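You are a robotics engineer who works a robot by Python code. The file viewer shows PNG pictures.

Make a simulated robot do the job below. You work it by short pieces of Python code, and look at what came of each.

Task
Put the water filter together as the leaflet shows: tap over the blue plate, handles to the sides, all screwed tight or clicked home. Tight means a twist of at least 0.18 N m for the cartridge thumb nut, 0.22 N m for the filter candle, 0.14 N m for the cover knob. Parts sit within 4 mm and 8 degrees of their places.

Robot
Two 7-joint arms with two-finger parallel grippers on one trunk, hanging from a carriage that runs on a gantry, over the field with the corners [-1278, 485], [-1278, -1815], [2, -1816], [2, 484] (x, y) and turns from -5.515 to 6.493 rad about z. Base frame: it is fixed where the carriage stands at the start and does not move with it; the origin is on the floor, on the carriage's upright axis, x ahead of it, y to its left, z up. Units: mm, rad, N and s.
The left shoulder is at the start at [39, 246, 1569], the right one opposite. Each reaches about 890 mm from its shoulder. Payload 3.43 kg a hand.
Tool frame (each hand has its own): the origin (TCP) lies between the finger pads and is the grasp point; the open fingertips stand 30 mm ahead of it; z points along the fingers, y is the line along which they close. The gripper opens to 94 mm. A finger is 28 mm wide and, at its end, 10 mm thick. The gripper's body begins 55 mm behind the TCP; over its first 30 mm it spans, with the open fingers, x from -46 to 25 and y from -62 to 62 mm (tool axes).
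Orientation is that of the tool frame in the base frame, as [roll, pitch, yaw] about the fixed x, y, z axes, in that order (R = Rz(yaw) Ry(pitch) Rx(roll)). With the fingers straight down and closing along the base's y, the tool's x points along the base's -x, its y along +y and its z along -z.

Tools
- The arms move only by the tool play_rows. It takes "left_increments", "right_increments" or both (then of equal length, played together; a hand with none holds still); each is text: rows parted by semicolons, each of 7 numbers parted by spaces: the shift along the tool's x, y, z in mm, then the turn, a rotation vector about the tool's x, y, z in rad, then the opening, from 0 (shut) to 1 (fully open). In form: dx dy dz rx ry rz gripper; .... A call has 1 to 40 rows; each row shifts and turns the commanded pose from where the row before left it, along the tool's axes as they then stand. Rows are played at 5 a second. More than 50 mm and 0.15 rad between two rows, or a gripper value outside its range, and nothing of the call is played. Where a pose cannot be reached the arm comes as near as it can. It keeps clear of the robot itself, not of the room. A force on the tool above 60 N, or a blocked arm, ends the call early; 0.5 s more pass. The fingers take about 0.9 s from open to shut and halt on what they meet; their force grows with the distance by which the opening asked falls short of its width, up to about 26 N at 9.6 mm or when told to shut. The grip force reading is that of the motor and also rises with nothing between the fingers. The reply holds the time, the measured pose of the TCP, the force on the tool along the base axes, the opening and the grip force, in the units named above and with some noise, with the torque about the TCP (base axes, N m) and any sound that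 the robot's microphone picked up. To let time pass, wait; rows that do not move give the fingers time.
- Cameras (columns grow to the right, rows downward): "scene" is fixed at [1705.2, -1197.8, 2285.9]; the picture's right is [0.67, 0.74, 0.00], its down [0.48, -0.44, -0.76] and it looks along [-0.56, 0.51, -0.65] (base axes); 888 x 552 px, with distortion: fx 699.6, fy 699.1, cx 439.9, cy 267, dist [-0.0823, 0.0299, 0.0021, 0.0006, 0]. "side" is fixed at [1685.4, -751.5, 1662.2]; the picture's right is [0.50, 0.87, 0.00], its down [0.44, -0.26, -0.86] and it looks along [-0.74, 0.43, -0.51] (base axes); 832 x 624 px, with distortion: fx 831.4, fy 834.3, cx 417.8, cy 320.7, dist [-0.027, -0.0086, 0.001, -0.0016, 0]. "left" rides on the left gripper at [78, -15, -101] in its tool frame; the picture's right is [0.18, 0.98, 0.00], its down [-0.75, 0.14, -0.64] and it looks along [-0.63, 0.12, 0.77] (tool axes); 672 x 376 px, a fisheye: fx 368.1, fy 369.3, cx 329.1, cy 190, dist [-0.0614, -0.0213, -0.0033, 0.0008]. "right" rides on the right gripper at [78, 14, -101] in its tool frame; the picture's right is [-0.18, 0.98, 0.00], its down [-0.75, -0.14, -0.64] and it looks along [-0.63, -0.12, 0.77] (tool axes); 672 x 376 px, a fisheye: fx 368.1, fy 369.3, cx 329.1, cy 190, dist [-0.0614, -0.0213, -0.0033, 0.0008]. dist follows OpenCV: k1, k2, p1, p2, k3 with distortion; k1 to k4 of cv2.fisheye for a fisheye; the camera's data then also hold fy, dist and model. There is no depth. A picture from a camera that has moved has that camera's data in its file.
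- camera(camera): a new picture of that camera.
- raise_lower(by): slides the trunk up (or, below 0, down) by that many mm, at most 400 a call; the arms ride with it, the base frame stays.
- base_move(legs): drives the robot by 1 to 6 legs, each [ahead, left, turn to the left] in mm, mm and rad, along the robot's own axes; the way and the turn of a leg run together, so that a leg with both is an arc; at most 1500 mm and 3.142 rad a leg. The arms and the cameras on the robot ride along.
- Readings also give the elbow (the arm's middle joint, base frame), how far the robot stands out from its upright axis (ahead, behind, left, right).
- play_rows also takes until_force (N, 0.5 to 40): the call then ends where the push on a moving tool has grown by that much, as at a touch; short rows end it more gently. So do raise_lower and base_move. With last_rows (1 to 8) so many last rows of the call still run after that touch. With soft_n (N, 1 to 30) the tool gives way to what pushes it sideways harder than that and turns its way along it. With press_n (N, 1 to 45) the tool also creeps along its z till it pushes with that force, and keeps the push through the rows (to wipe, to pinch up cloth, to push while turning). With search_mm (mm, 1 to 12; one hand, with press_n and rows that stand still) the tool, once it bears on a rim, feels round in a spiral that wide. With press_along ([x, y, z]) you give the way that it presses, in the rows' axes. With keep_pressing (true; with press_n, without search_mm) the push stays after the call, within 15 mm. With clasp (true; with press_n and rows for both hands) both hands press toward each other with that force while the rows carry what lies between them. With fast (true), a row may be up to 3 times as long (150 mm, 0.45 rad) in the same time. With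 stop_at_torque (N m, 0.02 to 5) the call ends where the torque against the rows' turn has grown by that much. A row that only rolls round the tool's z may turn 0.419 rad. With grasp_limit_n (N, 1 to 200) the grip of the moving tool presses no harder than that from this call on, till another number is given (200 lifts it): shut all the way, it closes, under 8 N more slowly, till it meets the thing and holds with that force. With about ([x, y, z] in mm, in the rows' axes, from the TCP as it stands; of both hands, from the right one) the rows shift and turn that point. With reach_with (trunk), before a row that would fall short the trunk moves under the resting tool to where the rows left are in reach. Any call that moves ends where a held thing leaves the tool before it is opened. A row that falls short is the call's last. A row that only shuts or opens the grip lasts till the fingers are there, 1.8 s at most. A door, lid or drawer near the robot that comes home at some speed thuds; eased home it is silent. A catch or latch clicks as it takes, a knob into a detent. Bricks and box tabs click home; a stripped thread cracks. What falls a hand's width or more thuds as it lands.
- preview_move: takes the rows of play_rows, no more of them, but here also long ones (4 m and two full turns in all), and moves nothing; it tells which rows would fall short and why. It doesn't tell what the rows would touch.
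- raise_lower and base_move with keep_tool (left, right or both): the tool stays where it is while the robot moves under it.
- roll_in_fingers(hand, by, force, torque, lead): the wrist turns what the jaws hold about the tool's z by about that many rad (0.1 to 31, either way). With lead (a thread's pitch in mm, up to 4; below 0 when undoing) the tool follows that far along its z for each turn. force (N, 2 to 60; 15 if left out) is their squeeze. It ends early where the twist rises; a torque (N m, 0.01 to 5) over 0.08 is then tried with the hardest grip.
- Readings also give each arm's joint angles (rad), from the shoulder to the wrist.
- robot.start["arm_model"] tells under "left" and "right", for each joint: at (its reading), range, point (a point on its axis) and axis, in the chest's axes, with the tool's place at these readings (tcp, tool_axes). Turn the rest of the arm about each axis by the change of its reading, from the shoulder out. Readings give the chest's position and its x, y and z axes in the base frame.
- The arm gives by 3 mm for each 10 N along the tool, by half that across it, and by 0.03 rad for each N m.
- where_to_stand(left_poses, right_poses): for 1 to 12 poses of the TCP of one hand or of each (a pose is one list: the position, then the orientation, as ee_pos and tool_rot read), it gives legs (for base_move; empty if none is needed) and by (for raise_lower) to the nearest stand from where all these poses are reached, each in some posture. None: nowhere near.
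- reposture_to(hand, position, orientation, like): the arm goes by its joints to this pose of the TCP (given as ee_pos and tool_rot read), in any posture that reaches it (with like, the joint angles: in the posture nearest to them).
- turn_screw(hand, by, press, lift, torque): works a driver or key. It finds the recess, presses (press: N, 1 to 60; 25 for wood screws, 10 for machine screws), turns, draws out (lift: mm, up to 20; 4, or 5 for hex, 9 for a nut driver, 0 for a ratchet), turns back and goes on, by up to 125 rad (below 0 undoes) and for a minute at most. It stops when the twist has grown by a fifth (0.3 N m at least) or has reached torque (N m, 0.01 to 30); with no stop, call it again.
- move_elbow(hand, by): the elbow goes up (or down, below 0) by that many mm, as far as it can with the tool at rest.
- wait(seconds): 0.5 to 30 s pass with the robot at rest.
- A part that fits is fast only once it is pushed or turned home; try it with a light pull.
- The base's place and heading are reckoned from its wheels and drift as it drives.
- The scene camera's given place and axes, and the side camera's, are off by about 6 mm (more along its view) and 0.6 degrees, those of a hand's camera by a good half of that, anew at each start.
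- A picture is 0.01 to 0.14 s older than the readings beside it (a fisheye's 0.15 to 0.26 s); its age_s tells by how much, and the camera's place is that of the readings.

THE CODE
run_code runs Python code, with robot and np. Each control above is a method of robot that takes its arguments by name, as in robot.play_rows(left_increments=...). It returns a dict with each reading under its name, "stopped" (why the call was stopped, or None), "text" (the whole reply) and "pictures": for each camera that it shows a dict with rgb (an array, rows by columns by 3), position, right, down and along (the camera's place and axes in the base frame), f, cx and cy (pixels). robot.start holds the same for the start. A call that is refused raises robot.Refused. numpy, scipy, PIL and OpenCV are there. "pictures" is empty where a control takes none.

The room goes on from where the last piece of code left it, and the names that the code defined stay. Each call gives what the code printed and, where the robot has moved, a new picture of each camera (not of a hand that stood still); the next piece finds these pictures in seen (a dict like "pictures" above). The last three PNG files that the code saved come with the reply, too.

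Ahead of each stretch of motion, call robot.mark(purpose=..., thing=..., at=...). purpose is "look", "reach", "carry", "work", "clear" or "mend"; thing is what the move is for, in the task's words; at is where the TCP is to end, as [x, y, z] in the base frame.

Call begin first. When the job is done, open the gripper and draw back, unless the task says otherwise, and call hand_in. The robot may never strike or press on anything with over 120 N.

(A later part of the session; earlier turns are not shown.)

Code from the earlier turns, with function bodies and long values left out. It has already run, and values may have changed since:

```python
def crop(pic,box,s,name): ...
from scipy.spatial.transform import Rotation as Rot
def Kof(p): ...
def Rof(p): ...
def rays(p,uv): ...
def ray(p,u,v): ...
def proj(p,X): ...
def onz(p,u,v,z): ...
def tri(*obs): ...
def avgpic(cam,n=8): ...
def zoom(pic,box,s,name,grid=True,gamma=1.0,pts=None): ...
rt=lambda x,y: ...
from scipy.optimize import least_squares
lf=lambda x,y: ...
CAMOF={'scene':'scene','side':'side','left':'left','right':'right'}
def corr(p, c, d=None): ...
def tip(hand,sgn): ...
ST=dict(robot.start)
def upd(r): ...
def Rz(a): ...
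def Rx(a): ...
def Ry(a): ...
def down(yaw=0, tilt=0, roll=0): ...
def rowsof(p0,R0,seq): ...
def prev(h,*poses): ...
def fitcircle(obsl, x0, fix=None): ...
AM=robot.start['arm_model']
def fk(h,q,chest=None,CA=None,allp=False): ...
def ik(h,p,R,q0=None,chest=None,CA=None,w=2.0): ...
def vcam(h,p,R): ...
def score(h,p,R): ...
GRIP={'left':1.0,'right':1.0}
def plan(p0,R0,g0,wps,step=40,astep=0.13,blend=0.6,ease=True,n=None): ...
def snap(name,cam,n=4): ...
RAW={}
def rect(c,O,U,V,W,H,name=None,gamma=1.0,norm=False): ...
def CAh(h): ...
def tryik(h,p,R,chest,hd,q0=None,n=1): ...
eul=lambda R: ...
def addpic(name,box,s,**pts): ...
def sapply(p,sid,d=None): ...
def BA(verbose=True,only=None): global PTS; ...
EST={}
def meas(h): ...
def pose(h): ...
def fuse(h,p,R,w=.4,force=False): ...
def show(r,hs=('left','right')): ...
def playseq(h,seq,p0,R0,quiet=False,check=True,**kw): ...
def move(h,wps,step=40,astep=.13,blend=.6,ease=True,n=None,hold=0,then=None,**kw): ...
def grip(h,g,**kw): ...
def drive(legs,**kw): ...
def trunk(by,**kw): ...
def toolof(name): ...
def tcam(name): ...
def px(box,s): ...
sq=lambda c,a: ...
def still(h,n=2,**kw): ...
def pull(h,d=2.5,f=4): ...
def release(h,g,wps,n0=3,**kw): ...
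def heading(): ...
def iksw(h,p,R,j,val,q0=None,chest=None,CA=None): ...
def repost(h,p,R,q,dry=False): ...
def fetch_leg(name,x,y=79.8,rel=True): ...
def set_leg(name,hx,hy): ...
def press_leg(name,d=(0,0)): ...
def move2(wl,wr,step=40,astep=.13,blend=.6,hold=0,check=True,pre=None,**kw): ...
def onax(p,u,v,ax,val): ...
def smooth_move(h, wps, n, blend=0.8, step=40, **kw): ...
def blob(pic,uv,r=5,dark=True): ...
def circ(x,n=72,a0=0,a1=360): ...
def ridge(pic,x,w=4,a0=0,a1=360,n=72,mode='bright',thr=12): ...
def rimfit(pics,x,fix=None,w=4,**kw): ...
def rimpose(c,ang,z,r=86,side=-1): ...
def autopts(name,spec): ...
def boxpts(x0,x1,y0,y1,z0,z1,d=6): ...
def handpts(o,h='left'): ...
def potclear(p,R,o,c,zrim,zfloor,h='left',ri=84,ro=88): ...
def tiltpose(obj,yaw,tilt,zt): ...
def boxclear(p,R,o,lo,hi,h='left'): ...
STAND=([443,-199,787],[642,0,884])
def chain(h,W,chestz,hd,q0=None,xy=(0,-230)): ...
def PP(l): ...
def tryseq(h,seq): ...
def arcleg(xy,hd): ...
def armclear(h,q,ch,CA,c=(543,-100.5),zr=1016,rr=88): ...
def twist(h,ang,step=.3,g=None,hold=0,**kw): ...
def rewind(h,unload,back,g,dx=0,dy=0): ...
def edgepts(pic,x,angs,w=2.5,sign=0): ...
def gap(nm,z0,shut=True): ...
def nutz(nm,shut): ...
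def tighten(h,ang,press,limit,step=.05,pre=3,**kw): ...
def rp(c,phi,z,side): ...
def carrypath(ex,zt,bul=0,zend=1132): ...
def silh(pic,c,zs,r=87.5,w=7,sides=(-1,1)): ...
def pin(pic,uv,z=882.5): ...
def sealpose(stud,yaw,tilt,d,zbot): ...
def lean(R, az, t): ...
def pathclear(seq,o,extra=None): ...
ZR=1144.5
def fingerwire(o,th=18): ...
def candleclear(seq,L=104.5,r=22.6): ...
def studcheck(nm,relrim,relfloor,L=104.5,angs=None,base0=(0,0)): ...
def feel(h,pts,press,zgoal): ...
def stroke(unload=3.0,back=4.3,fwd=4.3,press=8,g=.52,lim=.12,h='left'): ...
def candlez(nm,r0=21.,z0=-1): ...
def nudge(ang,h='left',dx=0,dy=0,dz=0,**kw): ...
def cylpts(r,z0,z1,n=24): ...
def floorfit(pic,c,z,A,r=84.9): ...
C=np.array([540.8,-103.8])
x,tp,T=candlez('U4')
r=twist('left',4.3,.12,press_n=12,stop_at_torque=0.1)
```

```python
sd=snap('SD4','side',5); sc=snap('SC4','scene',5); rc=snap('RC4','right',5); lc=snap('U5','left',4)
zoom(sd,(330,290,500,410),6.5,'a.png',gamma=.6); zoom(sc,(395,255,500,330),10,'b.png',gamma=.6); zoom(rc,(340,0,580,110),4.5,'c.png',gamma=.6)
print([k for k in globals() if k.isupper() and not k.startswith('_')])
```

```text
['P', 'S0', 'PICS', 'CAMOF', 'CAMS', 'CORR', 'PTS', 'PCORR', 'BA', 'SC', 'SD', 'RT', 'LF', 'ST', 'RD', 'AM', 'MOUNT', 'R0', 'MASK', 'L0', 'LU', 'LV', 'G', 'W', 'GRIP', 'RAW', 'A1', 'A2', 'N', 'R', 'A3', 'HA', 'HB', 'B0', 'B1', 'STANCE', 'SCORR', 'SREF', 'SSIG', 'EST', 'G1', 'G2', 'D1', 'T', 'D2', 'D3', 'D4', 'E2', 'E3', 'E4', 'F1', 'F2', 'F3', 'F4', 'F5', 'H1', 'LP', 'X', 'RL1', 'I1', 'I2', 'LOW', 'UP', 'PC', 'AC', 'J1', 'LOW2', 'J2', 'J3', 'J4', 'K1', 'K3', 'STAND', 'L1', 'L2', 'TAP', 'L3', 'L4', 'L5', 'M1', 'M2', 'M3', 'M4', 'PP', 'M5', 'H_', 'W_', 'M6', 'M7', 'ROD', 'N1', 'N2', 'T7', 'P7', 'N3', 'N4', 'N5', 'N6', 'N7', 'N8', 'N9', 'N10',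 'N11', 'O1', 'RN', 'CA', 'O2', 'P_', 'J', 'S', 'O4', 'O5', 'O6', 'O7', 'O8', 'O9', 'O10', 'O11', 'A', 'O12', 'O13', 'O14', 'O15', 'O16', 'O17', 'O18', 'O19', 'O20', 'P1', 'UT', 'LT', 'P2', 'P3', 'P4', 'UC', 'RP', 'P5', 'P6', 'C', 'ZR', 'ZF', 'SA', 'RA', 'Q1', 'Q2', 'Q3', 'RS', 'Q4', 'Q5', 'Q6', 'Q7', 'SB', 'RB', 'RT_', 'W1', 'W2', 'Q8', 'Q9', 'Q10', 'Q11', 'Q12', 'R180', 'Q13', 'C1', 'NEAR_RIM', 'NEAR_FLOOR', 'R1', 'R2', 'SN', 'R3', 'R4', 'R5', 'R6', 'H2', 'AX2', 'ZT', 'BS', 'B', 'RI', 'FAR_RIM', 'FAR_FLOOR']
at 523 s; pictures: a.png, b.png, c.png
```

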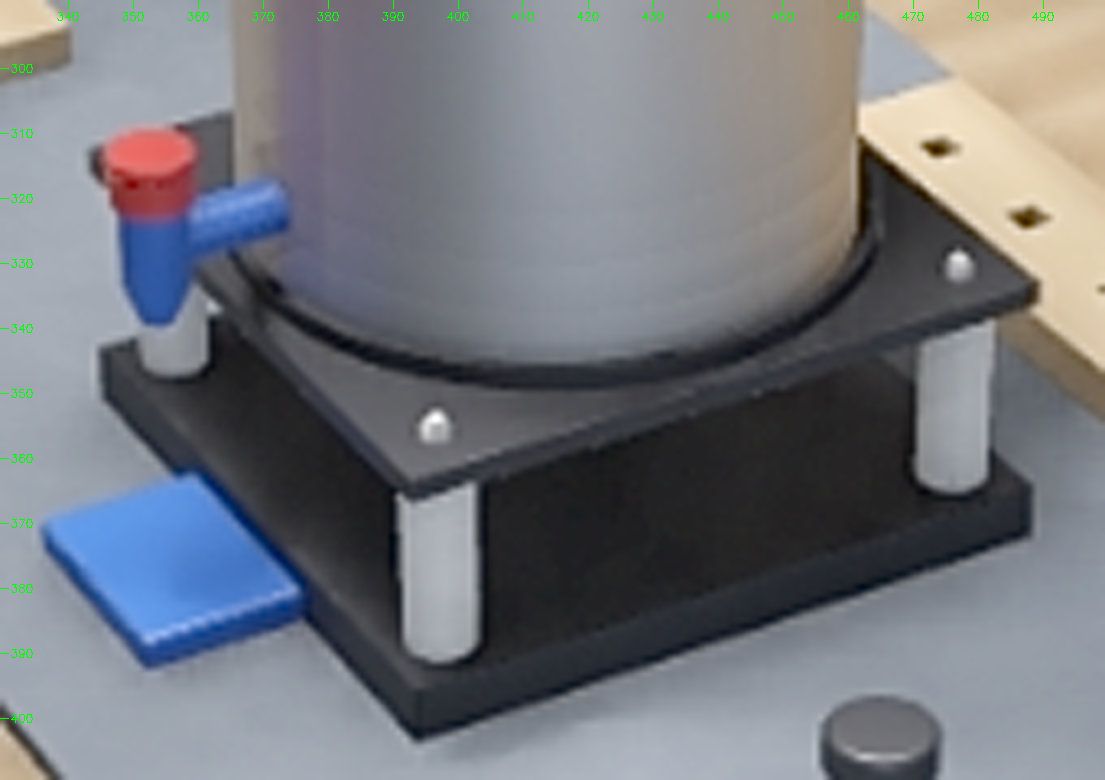

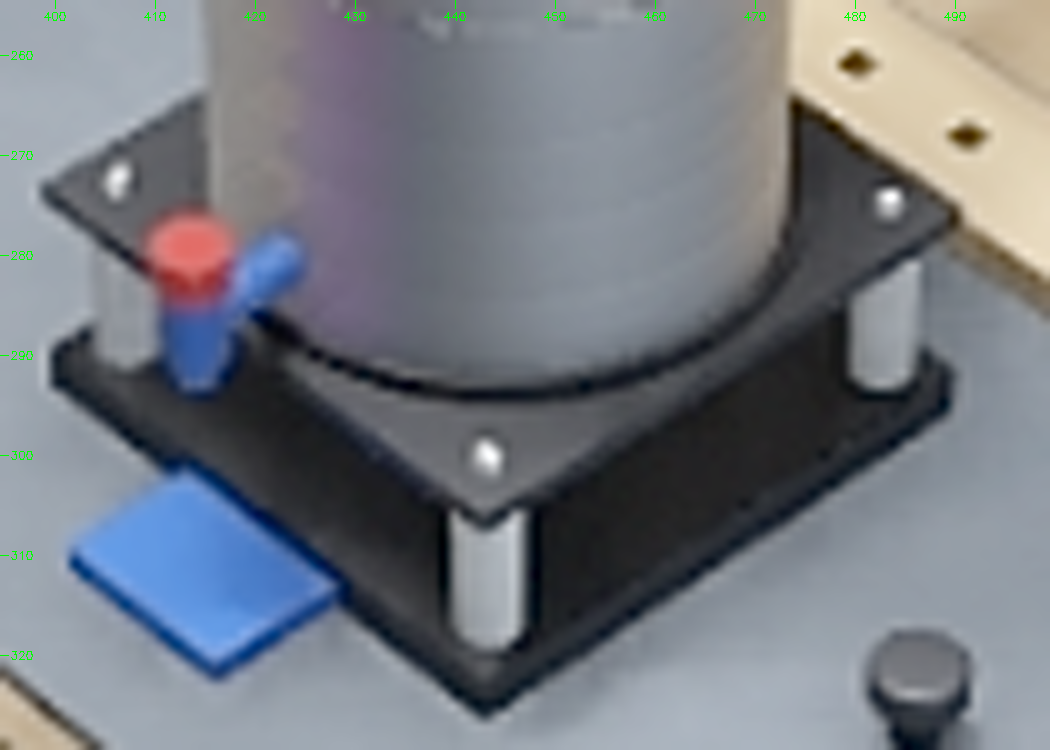

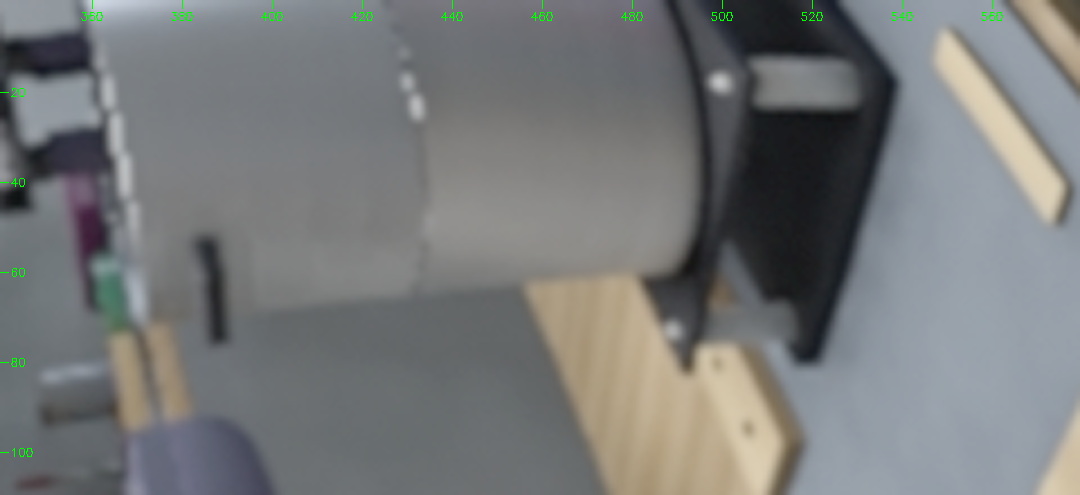

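```python
a=px((330,290,500,410),6.5); b=px((395,255,500,330),10)
for nm,pa,pb in [('near corner',(413,487),(485,512)),('left corner',(88,152),(42,188)),('right corner',(1040,283),(960,210)),('near pin',(436,420),(487,451)),('right pin',(958,260),(889,198)),('tap top',(151,152),(190,243))]:
    print(nm,*tri((sd,*a(*pa)),(sc,*b(*pb))))
print(STAND)
for nm,pic_,f,pts in [('side',sd,a,[(88,152),(413,487),(1040,283)]),('scene',sc,b,[(42,188),(485,512),(960,210)])]:
    Q=np.array([onz(pic_,*f(*q),859) for q in pts]); c=(Q[0]+Q[2])/2
    print(nm,Q,c,'angles',np.degrees(np.arctan2(*(Q[1]-Q[0])[[1,0]])),np.degrees(np.arctan2(*(Q[2]-Q[1])[[1,0]])))
    print(' lower',silh(pic_,c[:2],np.linspace(950,1000,8),w=8)); print(' lower low',silh(pic_,c[:2],np.linspace(875,900,8),w=8)); print(' upper',silh(pic_,c[:2],np.linspace(1030,1130,10),w=8))
```

```text
near corner [ 636.  -197.1  868.9] [1.2 1.2]
left corner [ 443.  -200.8  874.3] [0.2 0.2]
right corner [640.1  -1.4 872.3] [0.5 0.5]
near pin [ 624.3 -184.5  878.3] [0.1 0.1]
right pin [626.7 -19.5 878.8] [0.2 0.2]
tap top [ 542.8 -226.2  932. ] [0.2 0.2]
([443, -199, 787], [642, 0, 884])
side [[ 418.5 -189.8  859. ]
 [ 623.8 -191.6  859. ]
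 [ 622.1   12.   859. ]] [520.3 -88.9 859. ] angles -0.5019082439893301 90.48092885106732
 lower {-1: ([-0.44, -0.9], 4.0, 0.3), 1: ([0.55, 0.84], 0.1, 0.3)}
 lower low {-1: ([-0.44, -0.9], 4.3, 0.2), 1: ([0.55, 0.84], 0.1, 1.3)}
 upper {-1: ([-0.44, -0.9], 5.6, 2.9), 1: ([0.55, 0.84], -0.9, 2.0)}
scene [[ 429.4 -190.3  859. ]
 [ 628.  -188.6  859. ]
 [ 630.2    9.2  859. ]] [529.8 -90.6 859. ] angles 0.5027008659772401 89.35241310146854
 lower {-1: ([-0.64, -0.77], 2.0, 1.0), 1: ([0.72, 0.69], 0.0, 1.3)}
 lower low {-1: ([-0.64, -0.77], 1.7, 0.2), 1: ([0.72, 0.69], 0.9, 0.2)}
 upper {-1: ([-0.64, -0.77], 2.7, 3.2), 1: ([0.72, 0.69], -1.0, 1.5)}
at 523 s; pictures: none, as the robot has not moved
```

```python
SCEN={}
for nm,pic_,f,pts,pins in [('side',sd,a,[(88,152),(413,487),(1040,283)],[(436,420),(958,260)]),('scene',sc,b,[(42,188),(485,512),(960,210)],[(118,176),(487,451),(889,198)])]:
    Q=np.array([onz(pic_,*f(*q),872) for q in pts]); c=(Q[0]+Q[2])/2; SCEN[nm]=c[:2]
    print(nm,Q.round(1).tolist(),c,'pins',[onz(pic_,*f(*q),878.5).round(1).tolist() for q in pins])
def stackcheck(sd,sc):
    for nm,pic_ in (('side',sd),('scene',sc)):
        for lab,zs in (('lower foot',np.linspace(888,915,8)),('lower top',np.linspace(960,1000,8)),('upper foot',np.linspace(1030,1060,8)),('upper top',np.linspace(1090,1135,8))):
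            s=silh(pic_,SCEN[nm],zs,w=8); print(' ',nm,lab,'offset along',s[1][0],round((s[1][1]-s[-1][1])/2,1),'(r',round(87.5+(s[1][1]+s[-1][1])/2,1),'sd',s[1][2],s[-1][2],')')
stackcheck(sd,sc)
x=rimfit([lc],[C[0],C[1],ZR,86],fix={3:86},w=6,mode='bright'); tp,Rt=toolof('U5'); print(tp)
zoom(lc,(420,50,540,200),7,'a.png',gamma=.6)
zoom(lc,(100,60,260,250),5,'b.png',gamma=.6)
```

```text
side [[439.2, -198.9, 872.0], [641.1, -200.7, 872.0], [639.4, -0.4, 872.0]] [539.3 -99.7 872. ] pins [[624.6, -184.7, 878.5], [626.3, -19.5, 878.5]]
scene [[441.1, -199.5, 872.0], [637.8, -197.8, 872.0], [640.0, -1.8, 872.0]] [ 540.5 -100.6  872. ] pins [[458.5, -183.5, 878.5], [624.4, -184.5, 878.5], [626.4, -19.1, 878.5]]
  side lower foot offset along [0.55, 0.84] -2.1 (r 88.3 sd 2.4 0.6 )
  side lower top offset along [0.55, 0.84] -1.9 (r 88.2 sd 1.6 1.4 )
  side upper foot offset along [0.55, 0.84] -2.5 (r 89.0 sd 2.2 0.4 )
  side upper top offset along [0.55, 0.84] -3.6 (r 88.2 sd 3.2 3.1 )
  scene lower foot offset along [0.72, 0.69] -0.5 (r 88.0 sd 0.3 0.2 )
  scene lower top offset along [0.72, 0.69] -1.1 (r 87.5 sd 1.4 0.5 )
  scene upper foot offset along [0.72, 0.69] -1.8 (r 88.0 sd 1.3 0.2 )
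  scene upper top offset along [0.72, 0.69] -0.1 (r 85.5 sd 0.5 3.6 )
rim [ 542.2 -104.2 1144.8   86. ] n [31] med 0.38
[ 580.9 -108.1 1127.4]
at 523 s; pictures: a.png, b.png
```

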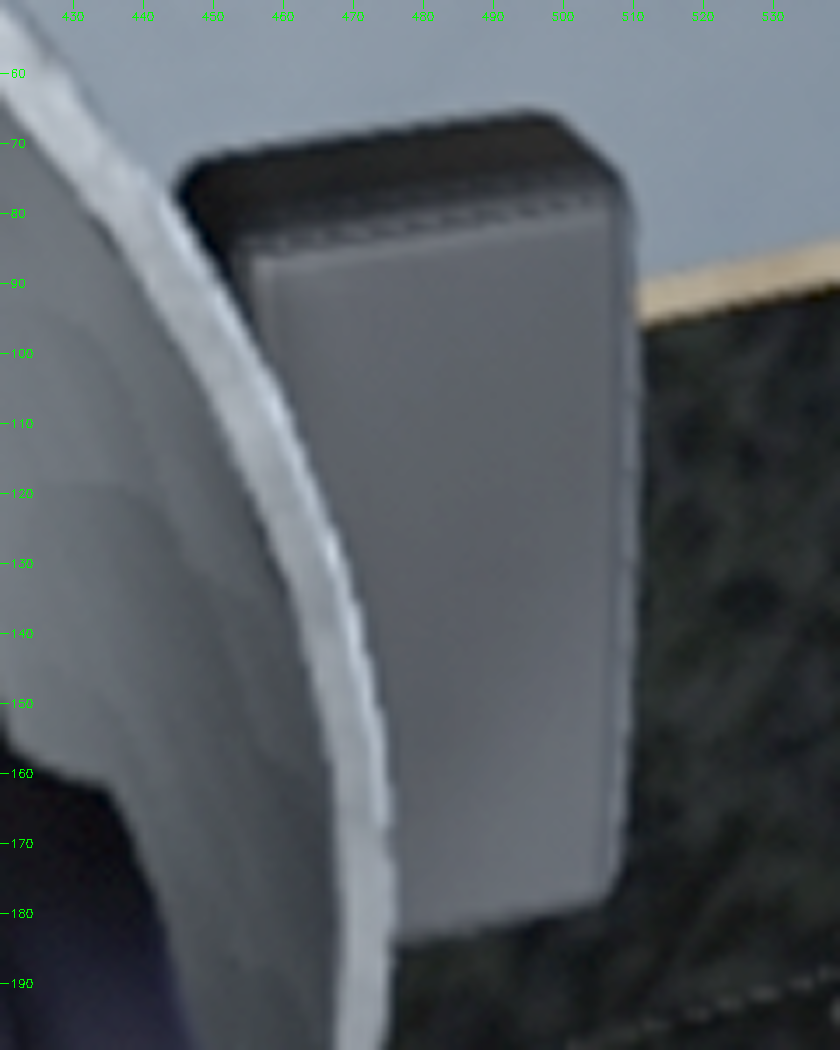

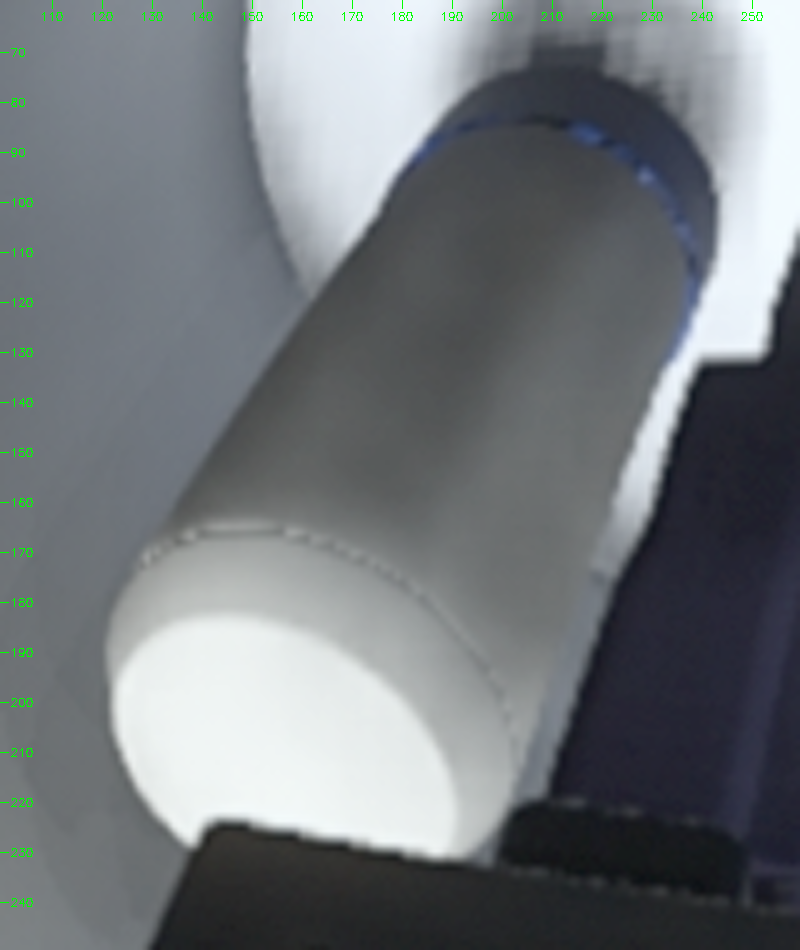

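```python
a7=px((420,50,540,200),7)
h1=onz(lc,*a7(622,200),1131); h2=onz(lc,*a7(615,888),1131); print(h1,h2,'handle angle',np.degrees(np.arctan2(*((h1+h2)/2-x[:3])[[1,0]])))
robot.mark(purpose='work',thing='upper tank',at=[580,-102,1129])
p0,R0=pose('left')
r=move('left',[(p0+[0,5.6,0],Rz(3)@R0)],n=5,ease=False,hold=1,check=False)
sd=snap('SD5','side',5); sc=snap('SC5','scene',5); lc=snap('U6','left',4)
stackcheck(sd,sc)
x=rimfit([lc],[C[0],C[1]+3,ZR,86],fix={3:86},w=6,mode='bright'); tp,Rt=toolof('U6'); print(tp,'angle',np.degrees(np.arctan2(*(tp-x[:3])[[1,0]])))
zoom(lc,(420,50,540,200),7,'a.png',gamma=.6); zoom(sd,(330,290,500,410),6.5,'b.png',gamma=.6)
```

```text
[ 648.2  -84.2 1131. ] [ 645.9 -126.  1131. ] handle angle -0.46251552206702784
t 523.9 stopped: None
  left [579.9, -103.4, 1127.7] ytr [-116.2    0.2    0. ] F [0.2, -0.6, -0.1] T [-0.03, 0.0, -0.06] open 40.9 grip 26.0 q [-0.79, 1.8, -0.12, 1.91, -0.64, -0.1, 1.06]
  side lower foot offset along [0.55, 0.84] -2.1 (r 88.3 sd 2.4 0.6 )
  side lower top offset along [0.55, 0.84] -1.6 (r 88.2 sd 1.7 4.1 )
  side upper foot offset along [0.55, 0.84] -0.5 (r 88.0 sd 1.3 0.2 )
  side upper top offset along [0.55, 0.84] 0.2 (r 87.3 sd 2.4 3.7 )
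  scene lower foot offset along [0.72, 0.69] -0.3 (r 87.8 sd 0.2 0.3 )
  scene lower top offset along [0.72, 0.69] -0.8 (r 87.6 sd 0.6 2.3 )
  scene upper foot offset along [0.72, 0.69] 0.2 (r 87.3 sd 0.8 0.2 )
  scene upper top offset along [0.72, 0.69] 0.9 (r 86.8 sd 0.5 3.1 )
rim [ 541.7 -101.4 1145.4   86. ] n [33] med 0.27
[ 580.5 -103.9 1128.1] angle -3.644743633713734
at 524 s; pictures: scene, left, side, a.png, b.png
```

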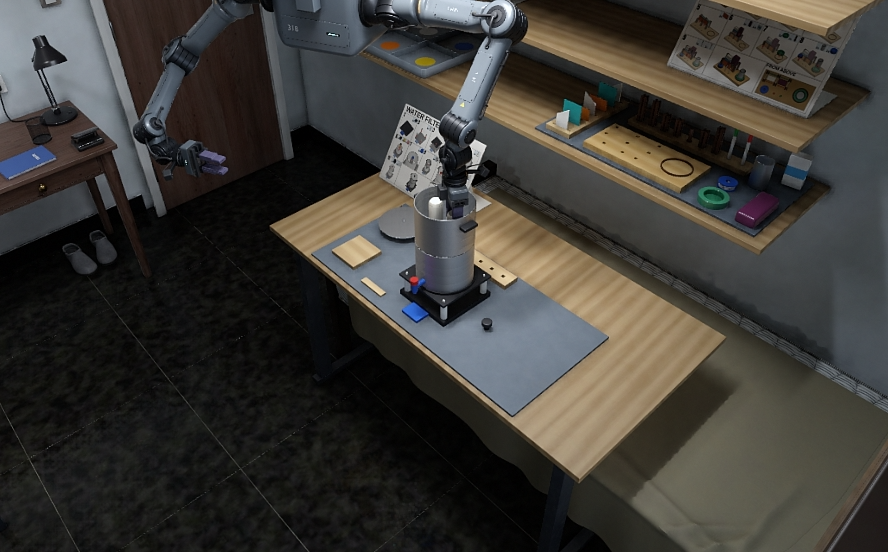

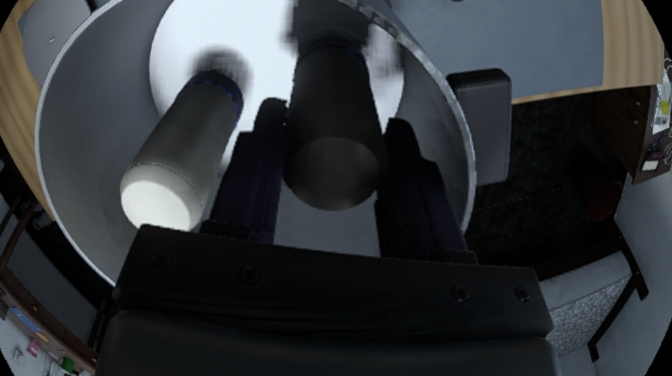

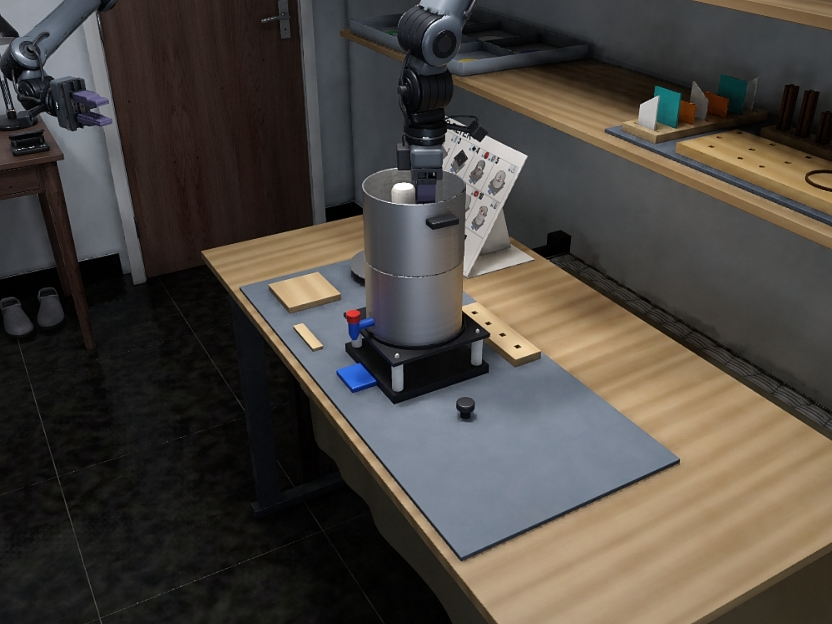

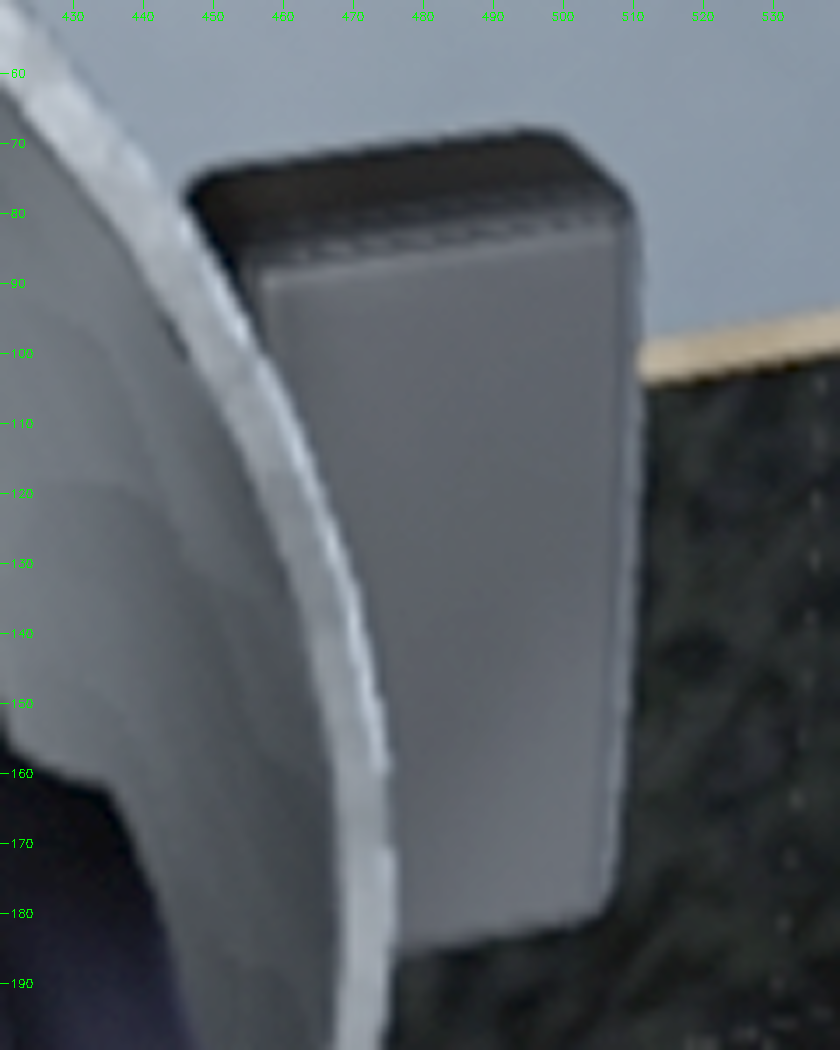

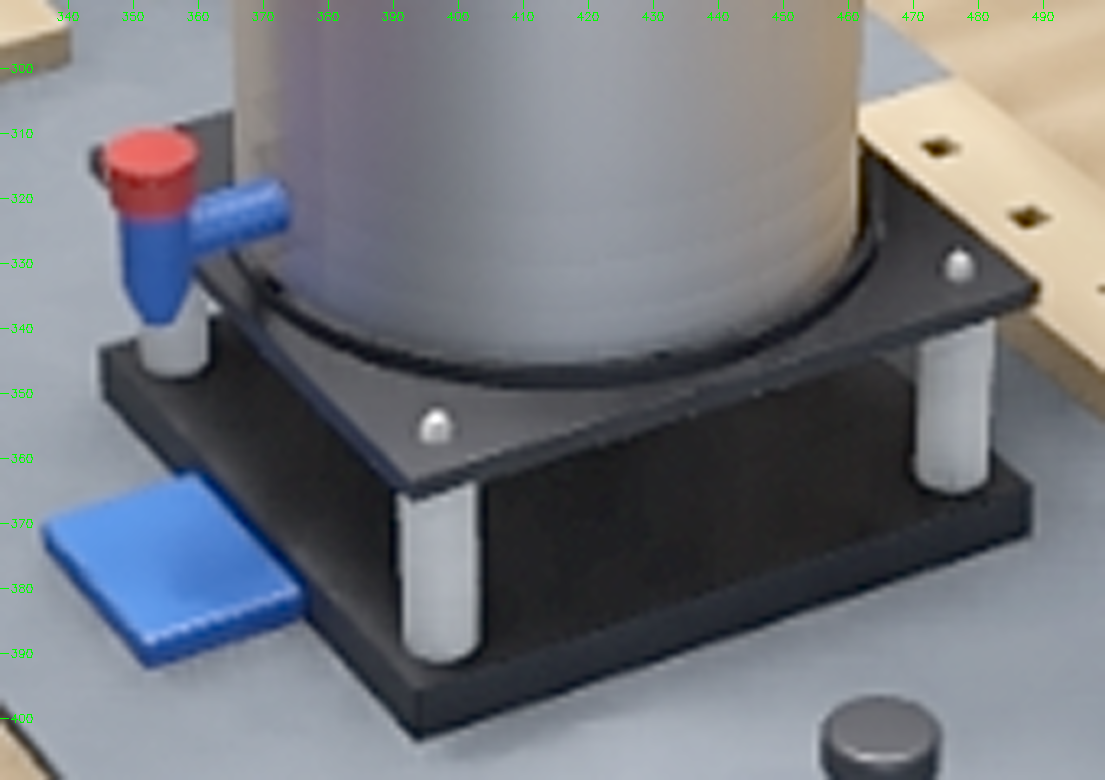

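```python
robot.mark(purpose='work',thing='filter candle',at=[580,-103,1127])
rows=['0 0 0 0 0 0 0']*4+['0 0 0 0 0 0.03 0']*2+['0 0 0 0 0 0 0']
r=upd(robot.play_rows(left_increments='; '.join(rows),press_n=14)); EST.pop('left',None); show(r,('left',))
for i in range(6):
    if r['left_wrist_torque'][2]>0.33: break
    r=nudge(0.04,press_n=14)
lc=snap('U7','left',4)
zoom(lc,(420,50,540,200),7,'a.png',gamma=.6)
```

```text
t 525.5 stopped: None
  left [580.2, -103.7, 1127.6] ytr [-119.     0.2   -0.1] F [-1.4, 2.2, 14.4] T [-0.03, 0.03, 0.17] open 40.9 grip 26.1 q [-0.8, 1.81, -0.1, 1.91, -0.64, -0.1, 1.02]
t 526.1 stopped: None
  left [580.2, -103.7, 1127.6] ytr [-121.     0.3   -0. ] F [-1.7, 1.7, 13.6] T [0.0, 0.02, 0.19] open 40.9 grip 26.3 q [-0.81, 1.81, -0.1, 1.91, -0.63, -0.1, 0.99]
t 526.7 stopped: None
  left [580.2, -103.8, 1127.6] ytr [-123.4    0.3   -0. ] F [-1.5, 1.4, 13.5] T [0.02, 0.08, 0.27] open 40.9 grip 26.3 q [-0.81, 1.82, -0.1, 1.91, -0.63, -0.1, 0.95]
t 527.3 stopped: None
  left [580.1, -103.9, 1127.3] ytr [-125.7    0.1   -0.1] F [-1.0, 1.9, 11.7] T [0.04, 0.03, 0.31] open 40.9 grip 26.2 q [-0.82, 1.83, -0.1, 1.91, -0.62, -0.09, 0.92]
t 527.9 stopped: None
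  left [579.3, -104.4, 1128.3] ytr [-127.7    0.1   -0.1] F [-1.9, 0.3, 13.2] T [0.07, -0.02, 0.35] open 41.0 grip 25.7 q [-0.83, 1.84, -0.1, 1.91, -0.61, -0.09, 0.88]
at 528 s; pictures: scene, left, side, a.png
```

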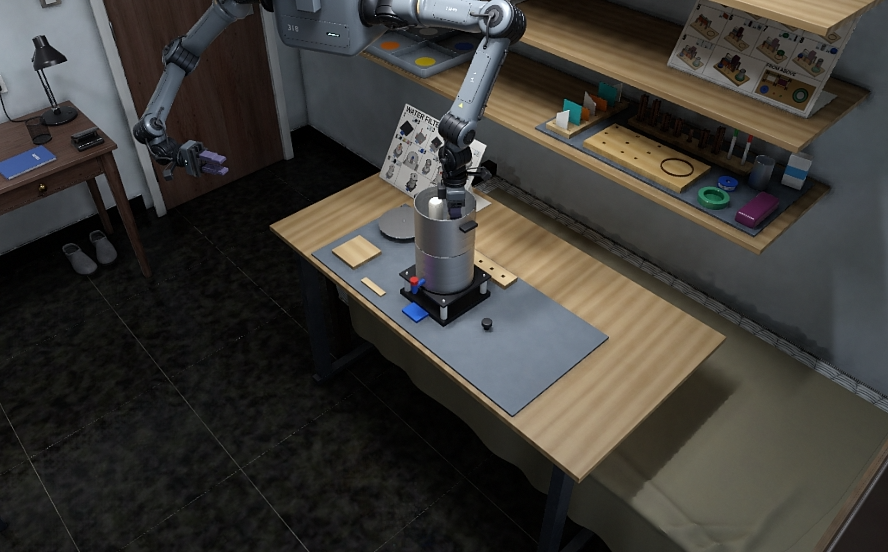

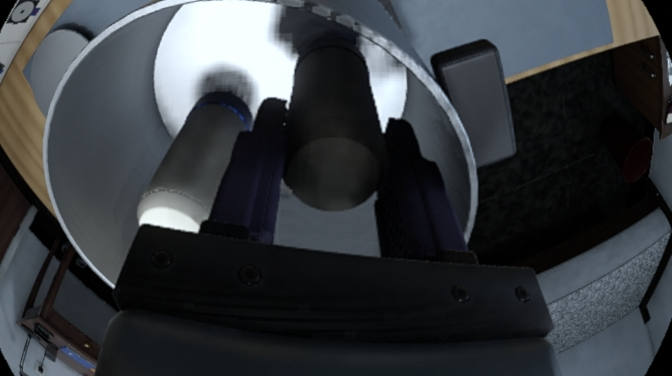

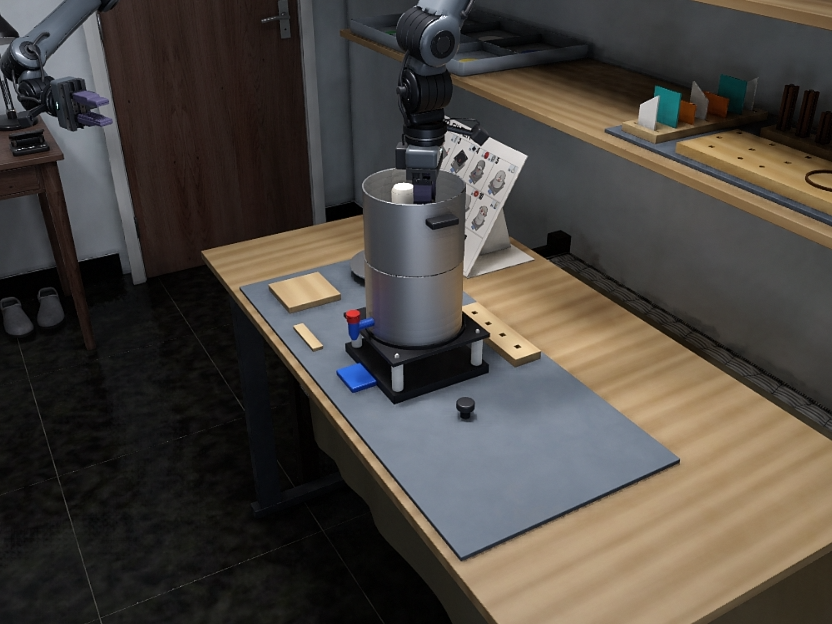

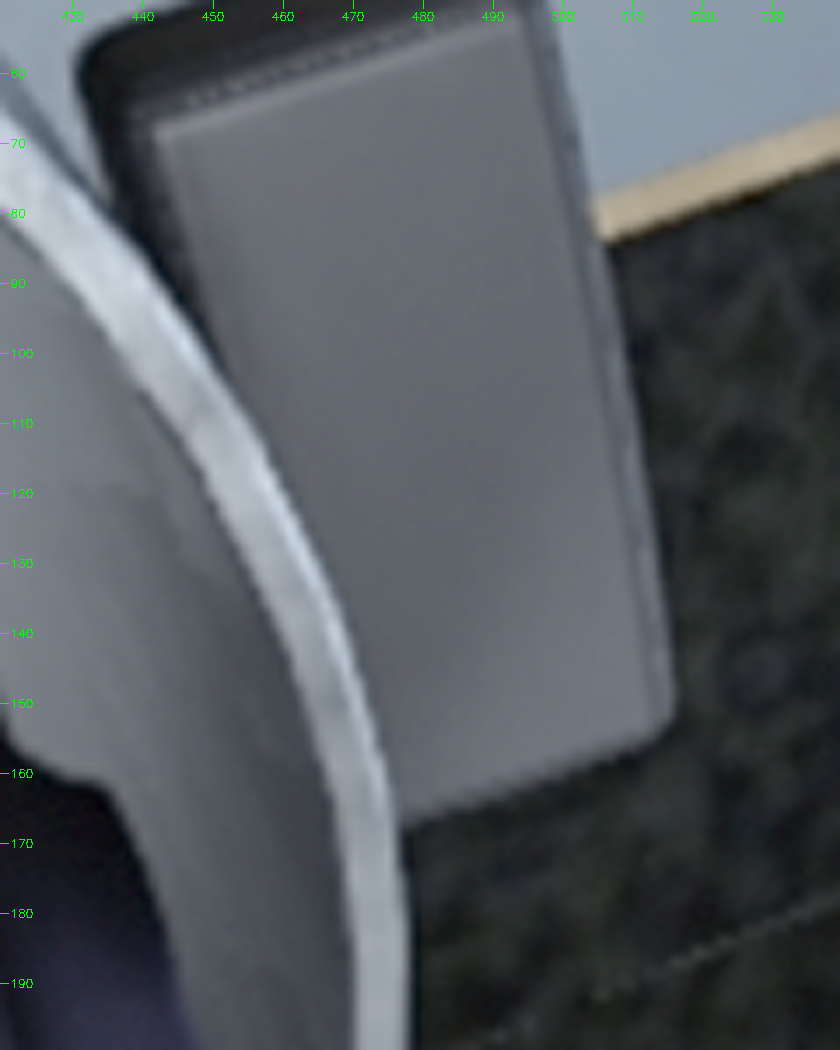

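```python
LEAF=np.array([[-134,185,790],[286,185,790],[286,328,1044],[-134,328,1044]],float)
res=[]
for nm in RAW:
    if CAMOF.get(nm) not in('left','right'): continue
    p_=corr(RAW[nm],CAMOF[nm])
    for lab,X in (('leaf',np.array([[30,210,830.]])),('cover',np.array([[196,30,812.]]))):
        d=X[0]-np.array(p_['position'])
        if d@np.array(p_['along'])<0: continue
        u,v=proj(p_,X)[0]
        if 20<u<650 and 20<v<(356) and not (120<u<560 and v>215): res.append((lab,round(np.linalg.norm(d)),nm,int(u),int(v)))
print(sorted([x for x in res if x[0]=='leaf'])[:10]); print(sorted([x for x in res if x[0]=='cover'])[:14])
import os,glob; print(glob.glob('*.png'))
```

```text
[('leaf', 373, 'A2', 363, 22), ('leaf', 407, 'N9', 598, 290), ('leaf', 478, 'N1', 564, 331), ('leaf', 559, 'B1r', 362, 93), ('leaf', 601, 'B0r', 500, 74), ('leaf', 626, 'F4', 336, 76), ('leaf', 626, 'F5', 349, 73), ('leaf', 627, 'F3', 339, 74), ('leaf', 648, 'F2', 341, 69), ('leaf', 689, 'N5', 582, 323)]
[('cover', 227, 'N9', 587, 75), ('cover', 246, 'N2', 580, 237), ('cover', 270, 'N1', 553, 193), ('cover', 456, 'A1', 619, 113), ('cover', 476, 'N5', 586, 242), ('cover', 491, 'M6', 580, 228), ('cover', 493, 'M5', 578, 225), ('cover', 493, 'O17', 43, 144), ('cover', 499, 'N11', 572, 217), ('cover', 509, 'O7', 566, 206), ('cover', 513, 'N4', 564, 203), ('cover', 526, 'N3', 556, 190), ('cover', 528, 'N10', 558, 195), ('cover', 530, 'M7', 557, 193)]
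['a.png', 'c.png', 'b.png']
at 528 s; pictures: none, as the robot has not moved
```

```python
a2=corr(RAW['A2'],CAMOF['A2']); zoom(a2,(150,0,600,230),2.6,'a.png')
n9=corr(RAW['N9'],CAMOF['N9']); zoom(n9,(450,0,672,376),3.2,'b.png')
s3=corr(RAW['S3'],'left'); zoom(s3,(470,0,672,376),3.2,'c.png')
```

```text
at 528 s; pictures: a.png, b.png, c.png
```

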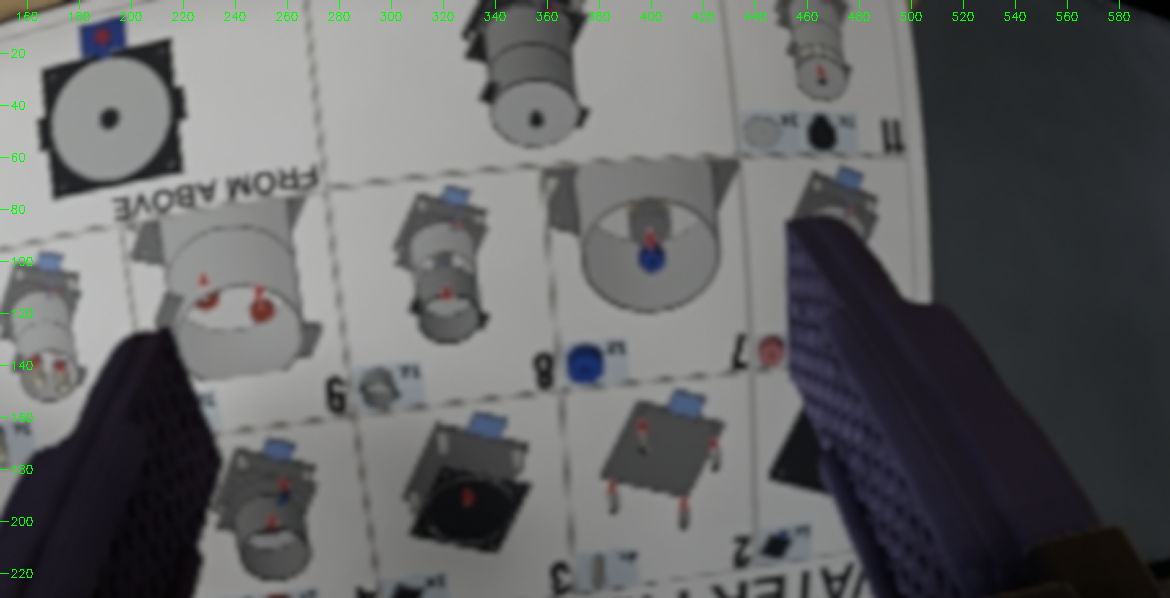

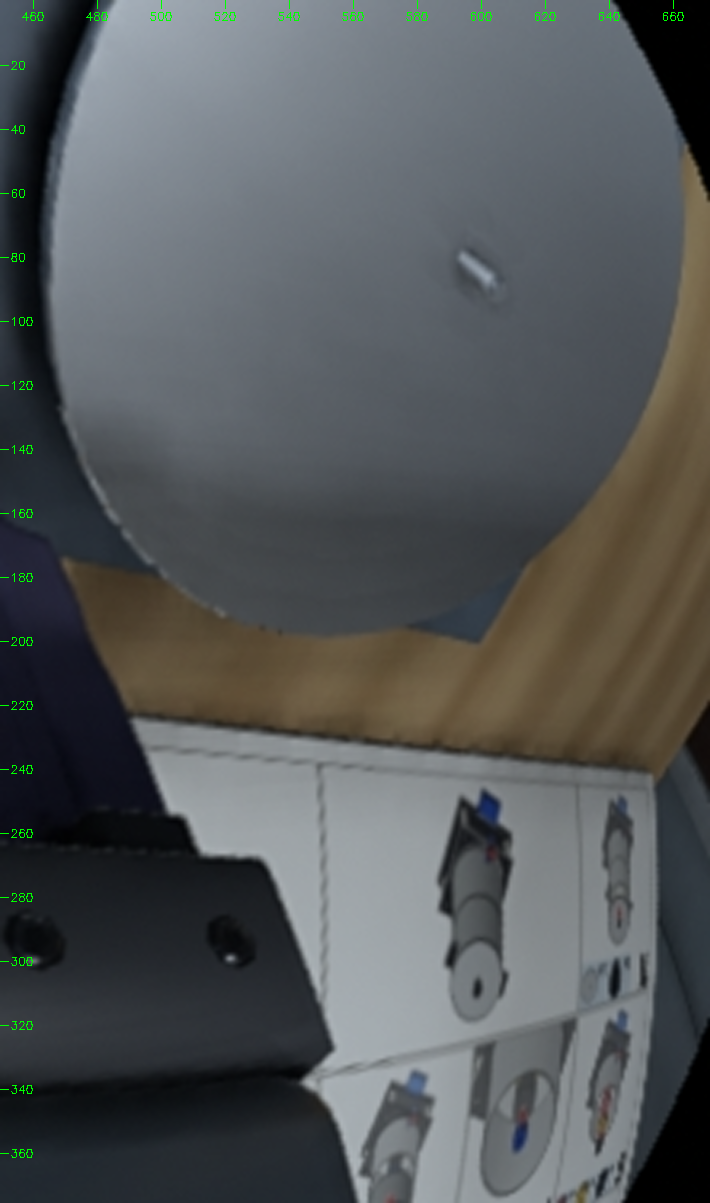

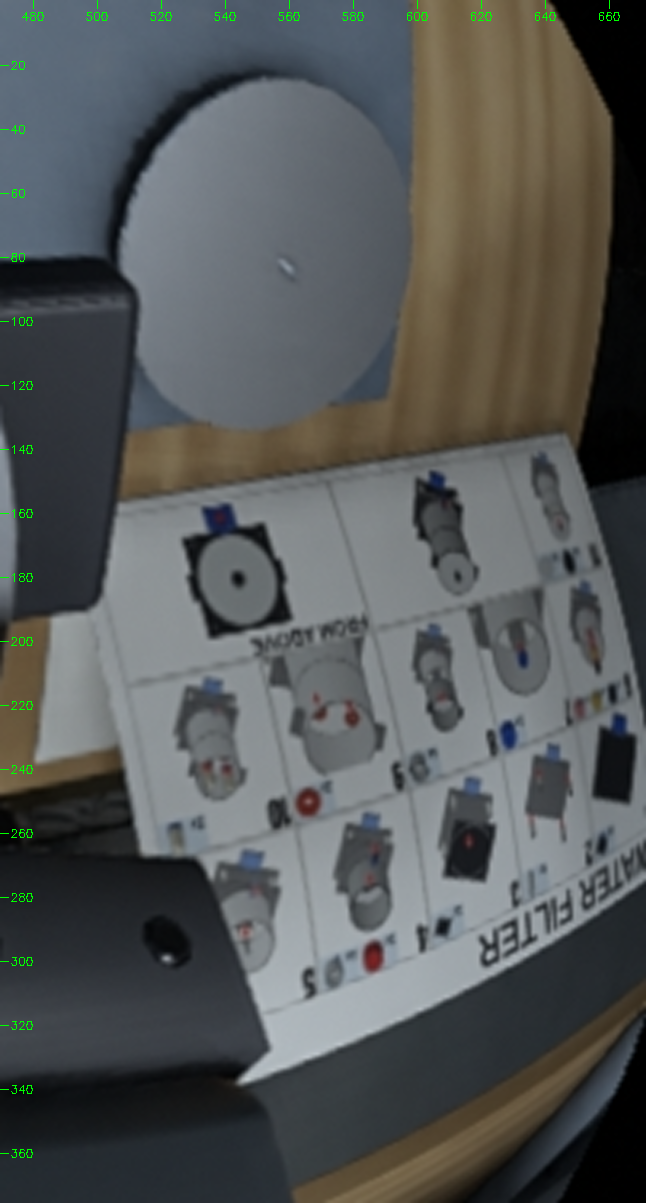

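```python
sd=snap('SD6','side',5); sc=snap('SC6','scene',5)
zoom(sd,(445,388,487,428),22,'a.png',gamma=.7); zoom(sc,(472,310,502,340),28,'b.png',gamma=.7)
C=np.array([541.8,-101.5])
def d_obst(X):
    X=np.atleast_2d(X); rr=np.hypot(X[:,0]-C[0],X[:,1]-C[1]); out={}
    out['tank']=np.hypot(np.maximum(rr-88,0),np.maximum(X[:,2]-1146,0))
    bx=lambda lo,hi: np.linalg.norm(np.maximum(np.maximum(np.array(lo)-X,X-np.array(hi)),0),axis=1)
    out['handle']=bx([C[0]-110,C[1]-24,1118],[C[0]+110,C[1]+24,1133])
    out['shelf']=bx([-900,392,1085],[1600,800,2200]); out['leaf']=bx([-134,185,780],[286,345,1046]); out['stand']=bx([441,-201,780],[643,0,884])
    return out
def armgap(h,q,ch,CA,sweep=0,o=45,hand=True):
    P_,Rt,J=fk(h,q,ch,CA,True); best={}
    parts={'upper':(np.linspace(J[1],J[3],12),50),'elbow':(J[3][None],62),'tube':(np.linspace(J[3],J[4],20),38),'j5':(J[4][None],56),'j6':(J[5][None],56)}
    if hand:
        for k,X in handpts(o,h).items(): parts[k]=(X@Rt.T+P_,0)
    for k,(X,r_) in parts.items():
        X=np.vstack([X+[0,0,s] for s in np.arange(0,sweep+1,20)])
        for ob,d in d_obst(X).items():
            v=float(d.min()-r_)
            if ob not in best or v<best[ob][0]: best[ob]=(round(v),k)
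    return best
def ikelb(h,p,R,target,q0,ch,CA,w=.05):
    rg=np.array(AM[h]['range']); q0=np.clip(q0,rg[:,0]+.02,rg[:,1]-.02)
    def res(q):
        P_,Rt,J=fk(h,q,ch,CA,True)
        return np.r_[P_-p,300*Rot.from_matrix(Rt@R.T).as_rotvec(),w*(J[3]-target)]
    s=least_squares(res,q0,bounds=(rg[:,0]+.01,rg[:,1]-.01)); return s.x,np.linalg.norm(s.fun[:6])
q0=np.array(ST['left_joint angles']); K=np.array([731,-110.5,830.])
for cz in (1180,1235,1300):
    ch=np.array([0,-61,cz],float)
    for tg in ([550,0,cz+200],[550,120,cz+120],[550,200,cz+40],[550,250,cz-60]):
        q,e=ikelb('left',K,down(-130,0),np.array(tg,float),np.array([0,1.8,-.9,1.6,-.6,0,1.]),ch,Rz(-65.7),w=.02)
        print(cz,np.round(q,2).tolist(),round(e,1),fk('left',q,ch,Rz(-65.7),True)[2][3].round(),armgap('left',q,ch,Rz(-65.7),sweep=300))
```

```text
1180 [-0.68, 2.25, -0.47, 1.61, -0.29, 0.47, 0.93] 0.0 [ 551.  -19. 1318.] {'tank': (-11, 'tube'), 'handle': (-24, 'tube'), 'shelf': (338, 'upper'), 'leaf': (175, 'upper'), 'stand': (31, 'body')}
1180 [-0.49, 1.9, -0.2, 1.55, -0.87, 0.31, 0.59] 0.0 [ 566.   67. 1258.] {'tank': (0, 'tube'), 'handle': (-17, 'tube'), 'shelf': (263, 'elbow'), 'leaf': (175, 'upper'), 'stand': (31, 'body')}
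1180 [-0.57, 1.64, 0.23, 1.47, -1.23, 0.09, 0.39] 0.1 [ 566.  104. 1189.] {'tank': (15, 'tube'), 'handle': (-1, 'tube'), 'shelf': (226, 'elbow'), 'leaf': (160, 'upper'), 'stand': (31, 'body')}
1180 [-1.14, 1.6, 0.86, 1.45, -1.29, 0.04, 0.36] 0.1 [ 565.  108. 1175.] {'tank': (17, 'tube'), 'handle': (3, 'tube'), 'shelf': (222, 'elbow'), 'leaf': (157, 'upper'), 'stand': (31, 'body')}
1235 [2.01, 1.45, -2.56, 1.42, -1.04, 0.13, 0.43] 0.1 [ 572.   83. 1236.] {'tank': (11, 'tube'), 'handle': (-4, 'tube'), 'shelf': (247, 'elbow'), 'leaf': (202, 'upper'), 'stand': (31, 'body')}
1235 [2.01, 1.45, -2.56, 1.42, -1.04, 0.13, 0.43] 0.0 [ 572.   83. 1236.] {'tank': (11, 'tube'), 'handle': (-4, 'tube'), 'shelf': (247, 'elbow'), 'leaf': (202, 'upper'), 'stand': (31, 'body')}
1235 [1.67, 1.48, -2.15, 1.4, -1.1, 0.09, 0.39] 0.1 [ 570.   90. 1224.] {'tank': (13, 'tube'), 'handle': (-1, 'tube'), 'shelf': (240, 'elbow'), 'leaf': (198, 'upper'), 'stand': (31, 'body')}
1235 [0.11, 1.37, -0.29, 1.33, -1.35, -0.15, 0.23] 0.1 [ 557.  105. 1162.] {'tank': (22, 'tube'), 'handle': (12, 'tube'), 'shelf': (225, 'elbow'), 'leaf': (178, 'upper'), 'stand': (31, 'body')}
1300 [1.73, 1.32, -2.56, 1.33, -0.76, 0.22, 0.53] 0.0 [ 579.   42. 1290.] {'tank': (10, 'tube'), 'handle': (-7, 'tube'), 'shelf': (288, 'elbow'), 'leaf': (257, 'upper'), 'stand': (31, 'body')}
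1300 [1.73, 1.32, -2.56, 1.33, -0.76, 0.22, 0.53] 0.1 [ 579.   42. 1290.] {'tank': (10, 'tube'), 'handle': (-7, 'tube'), 'shelf': (288, 'elbow'), 'leaf': (257, 'upper'), 'stand': (31, 'body')}
1300 [1.14, 1.39, -1.76, 1.28, -0.96, 0.09, 0.37] 0.1 [ 572.   67. 1257.] {'tank': (12, 'tube'), 'handle': (-3, 'tube'), 'shelf': (263, 'elbow'), 'leaf': (246, 'upper'), 'stand': (31, 'body')}
1300 [0.27, 1.3, -0.59, 1.21, -1.2, -0.14, 0.17] 0.1 [ 556.   87. 1204.] {'tank': (16, 'tube'), 'handle': (7, 'tube'), 'shelf': (243, 'elbow'), 'leaf': (223, 'upper'), 'stand': (31, 'body')}
at 528 s; pictures: a.png, b.png
```

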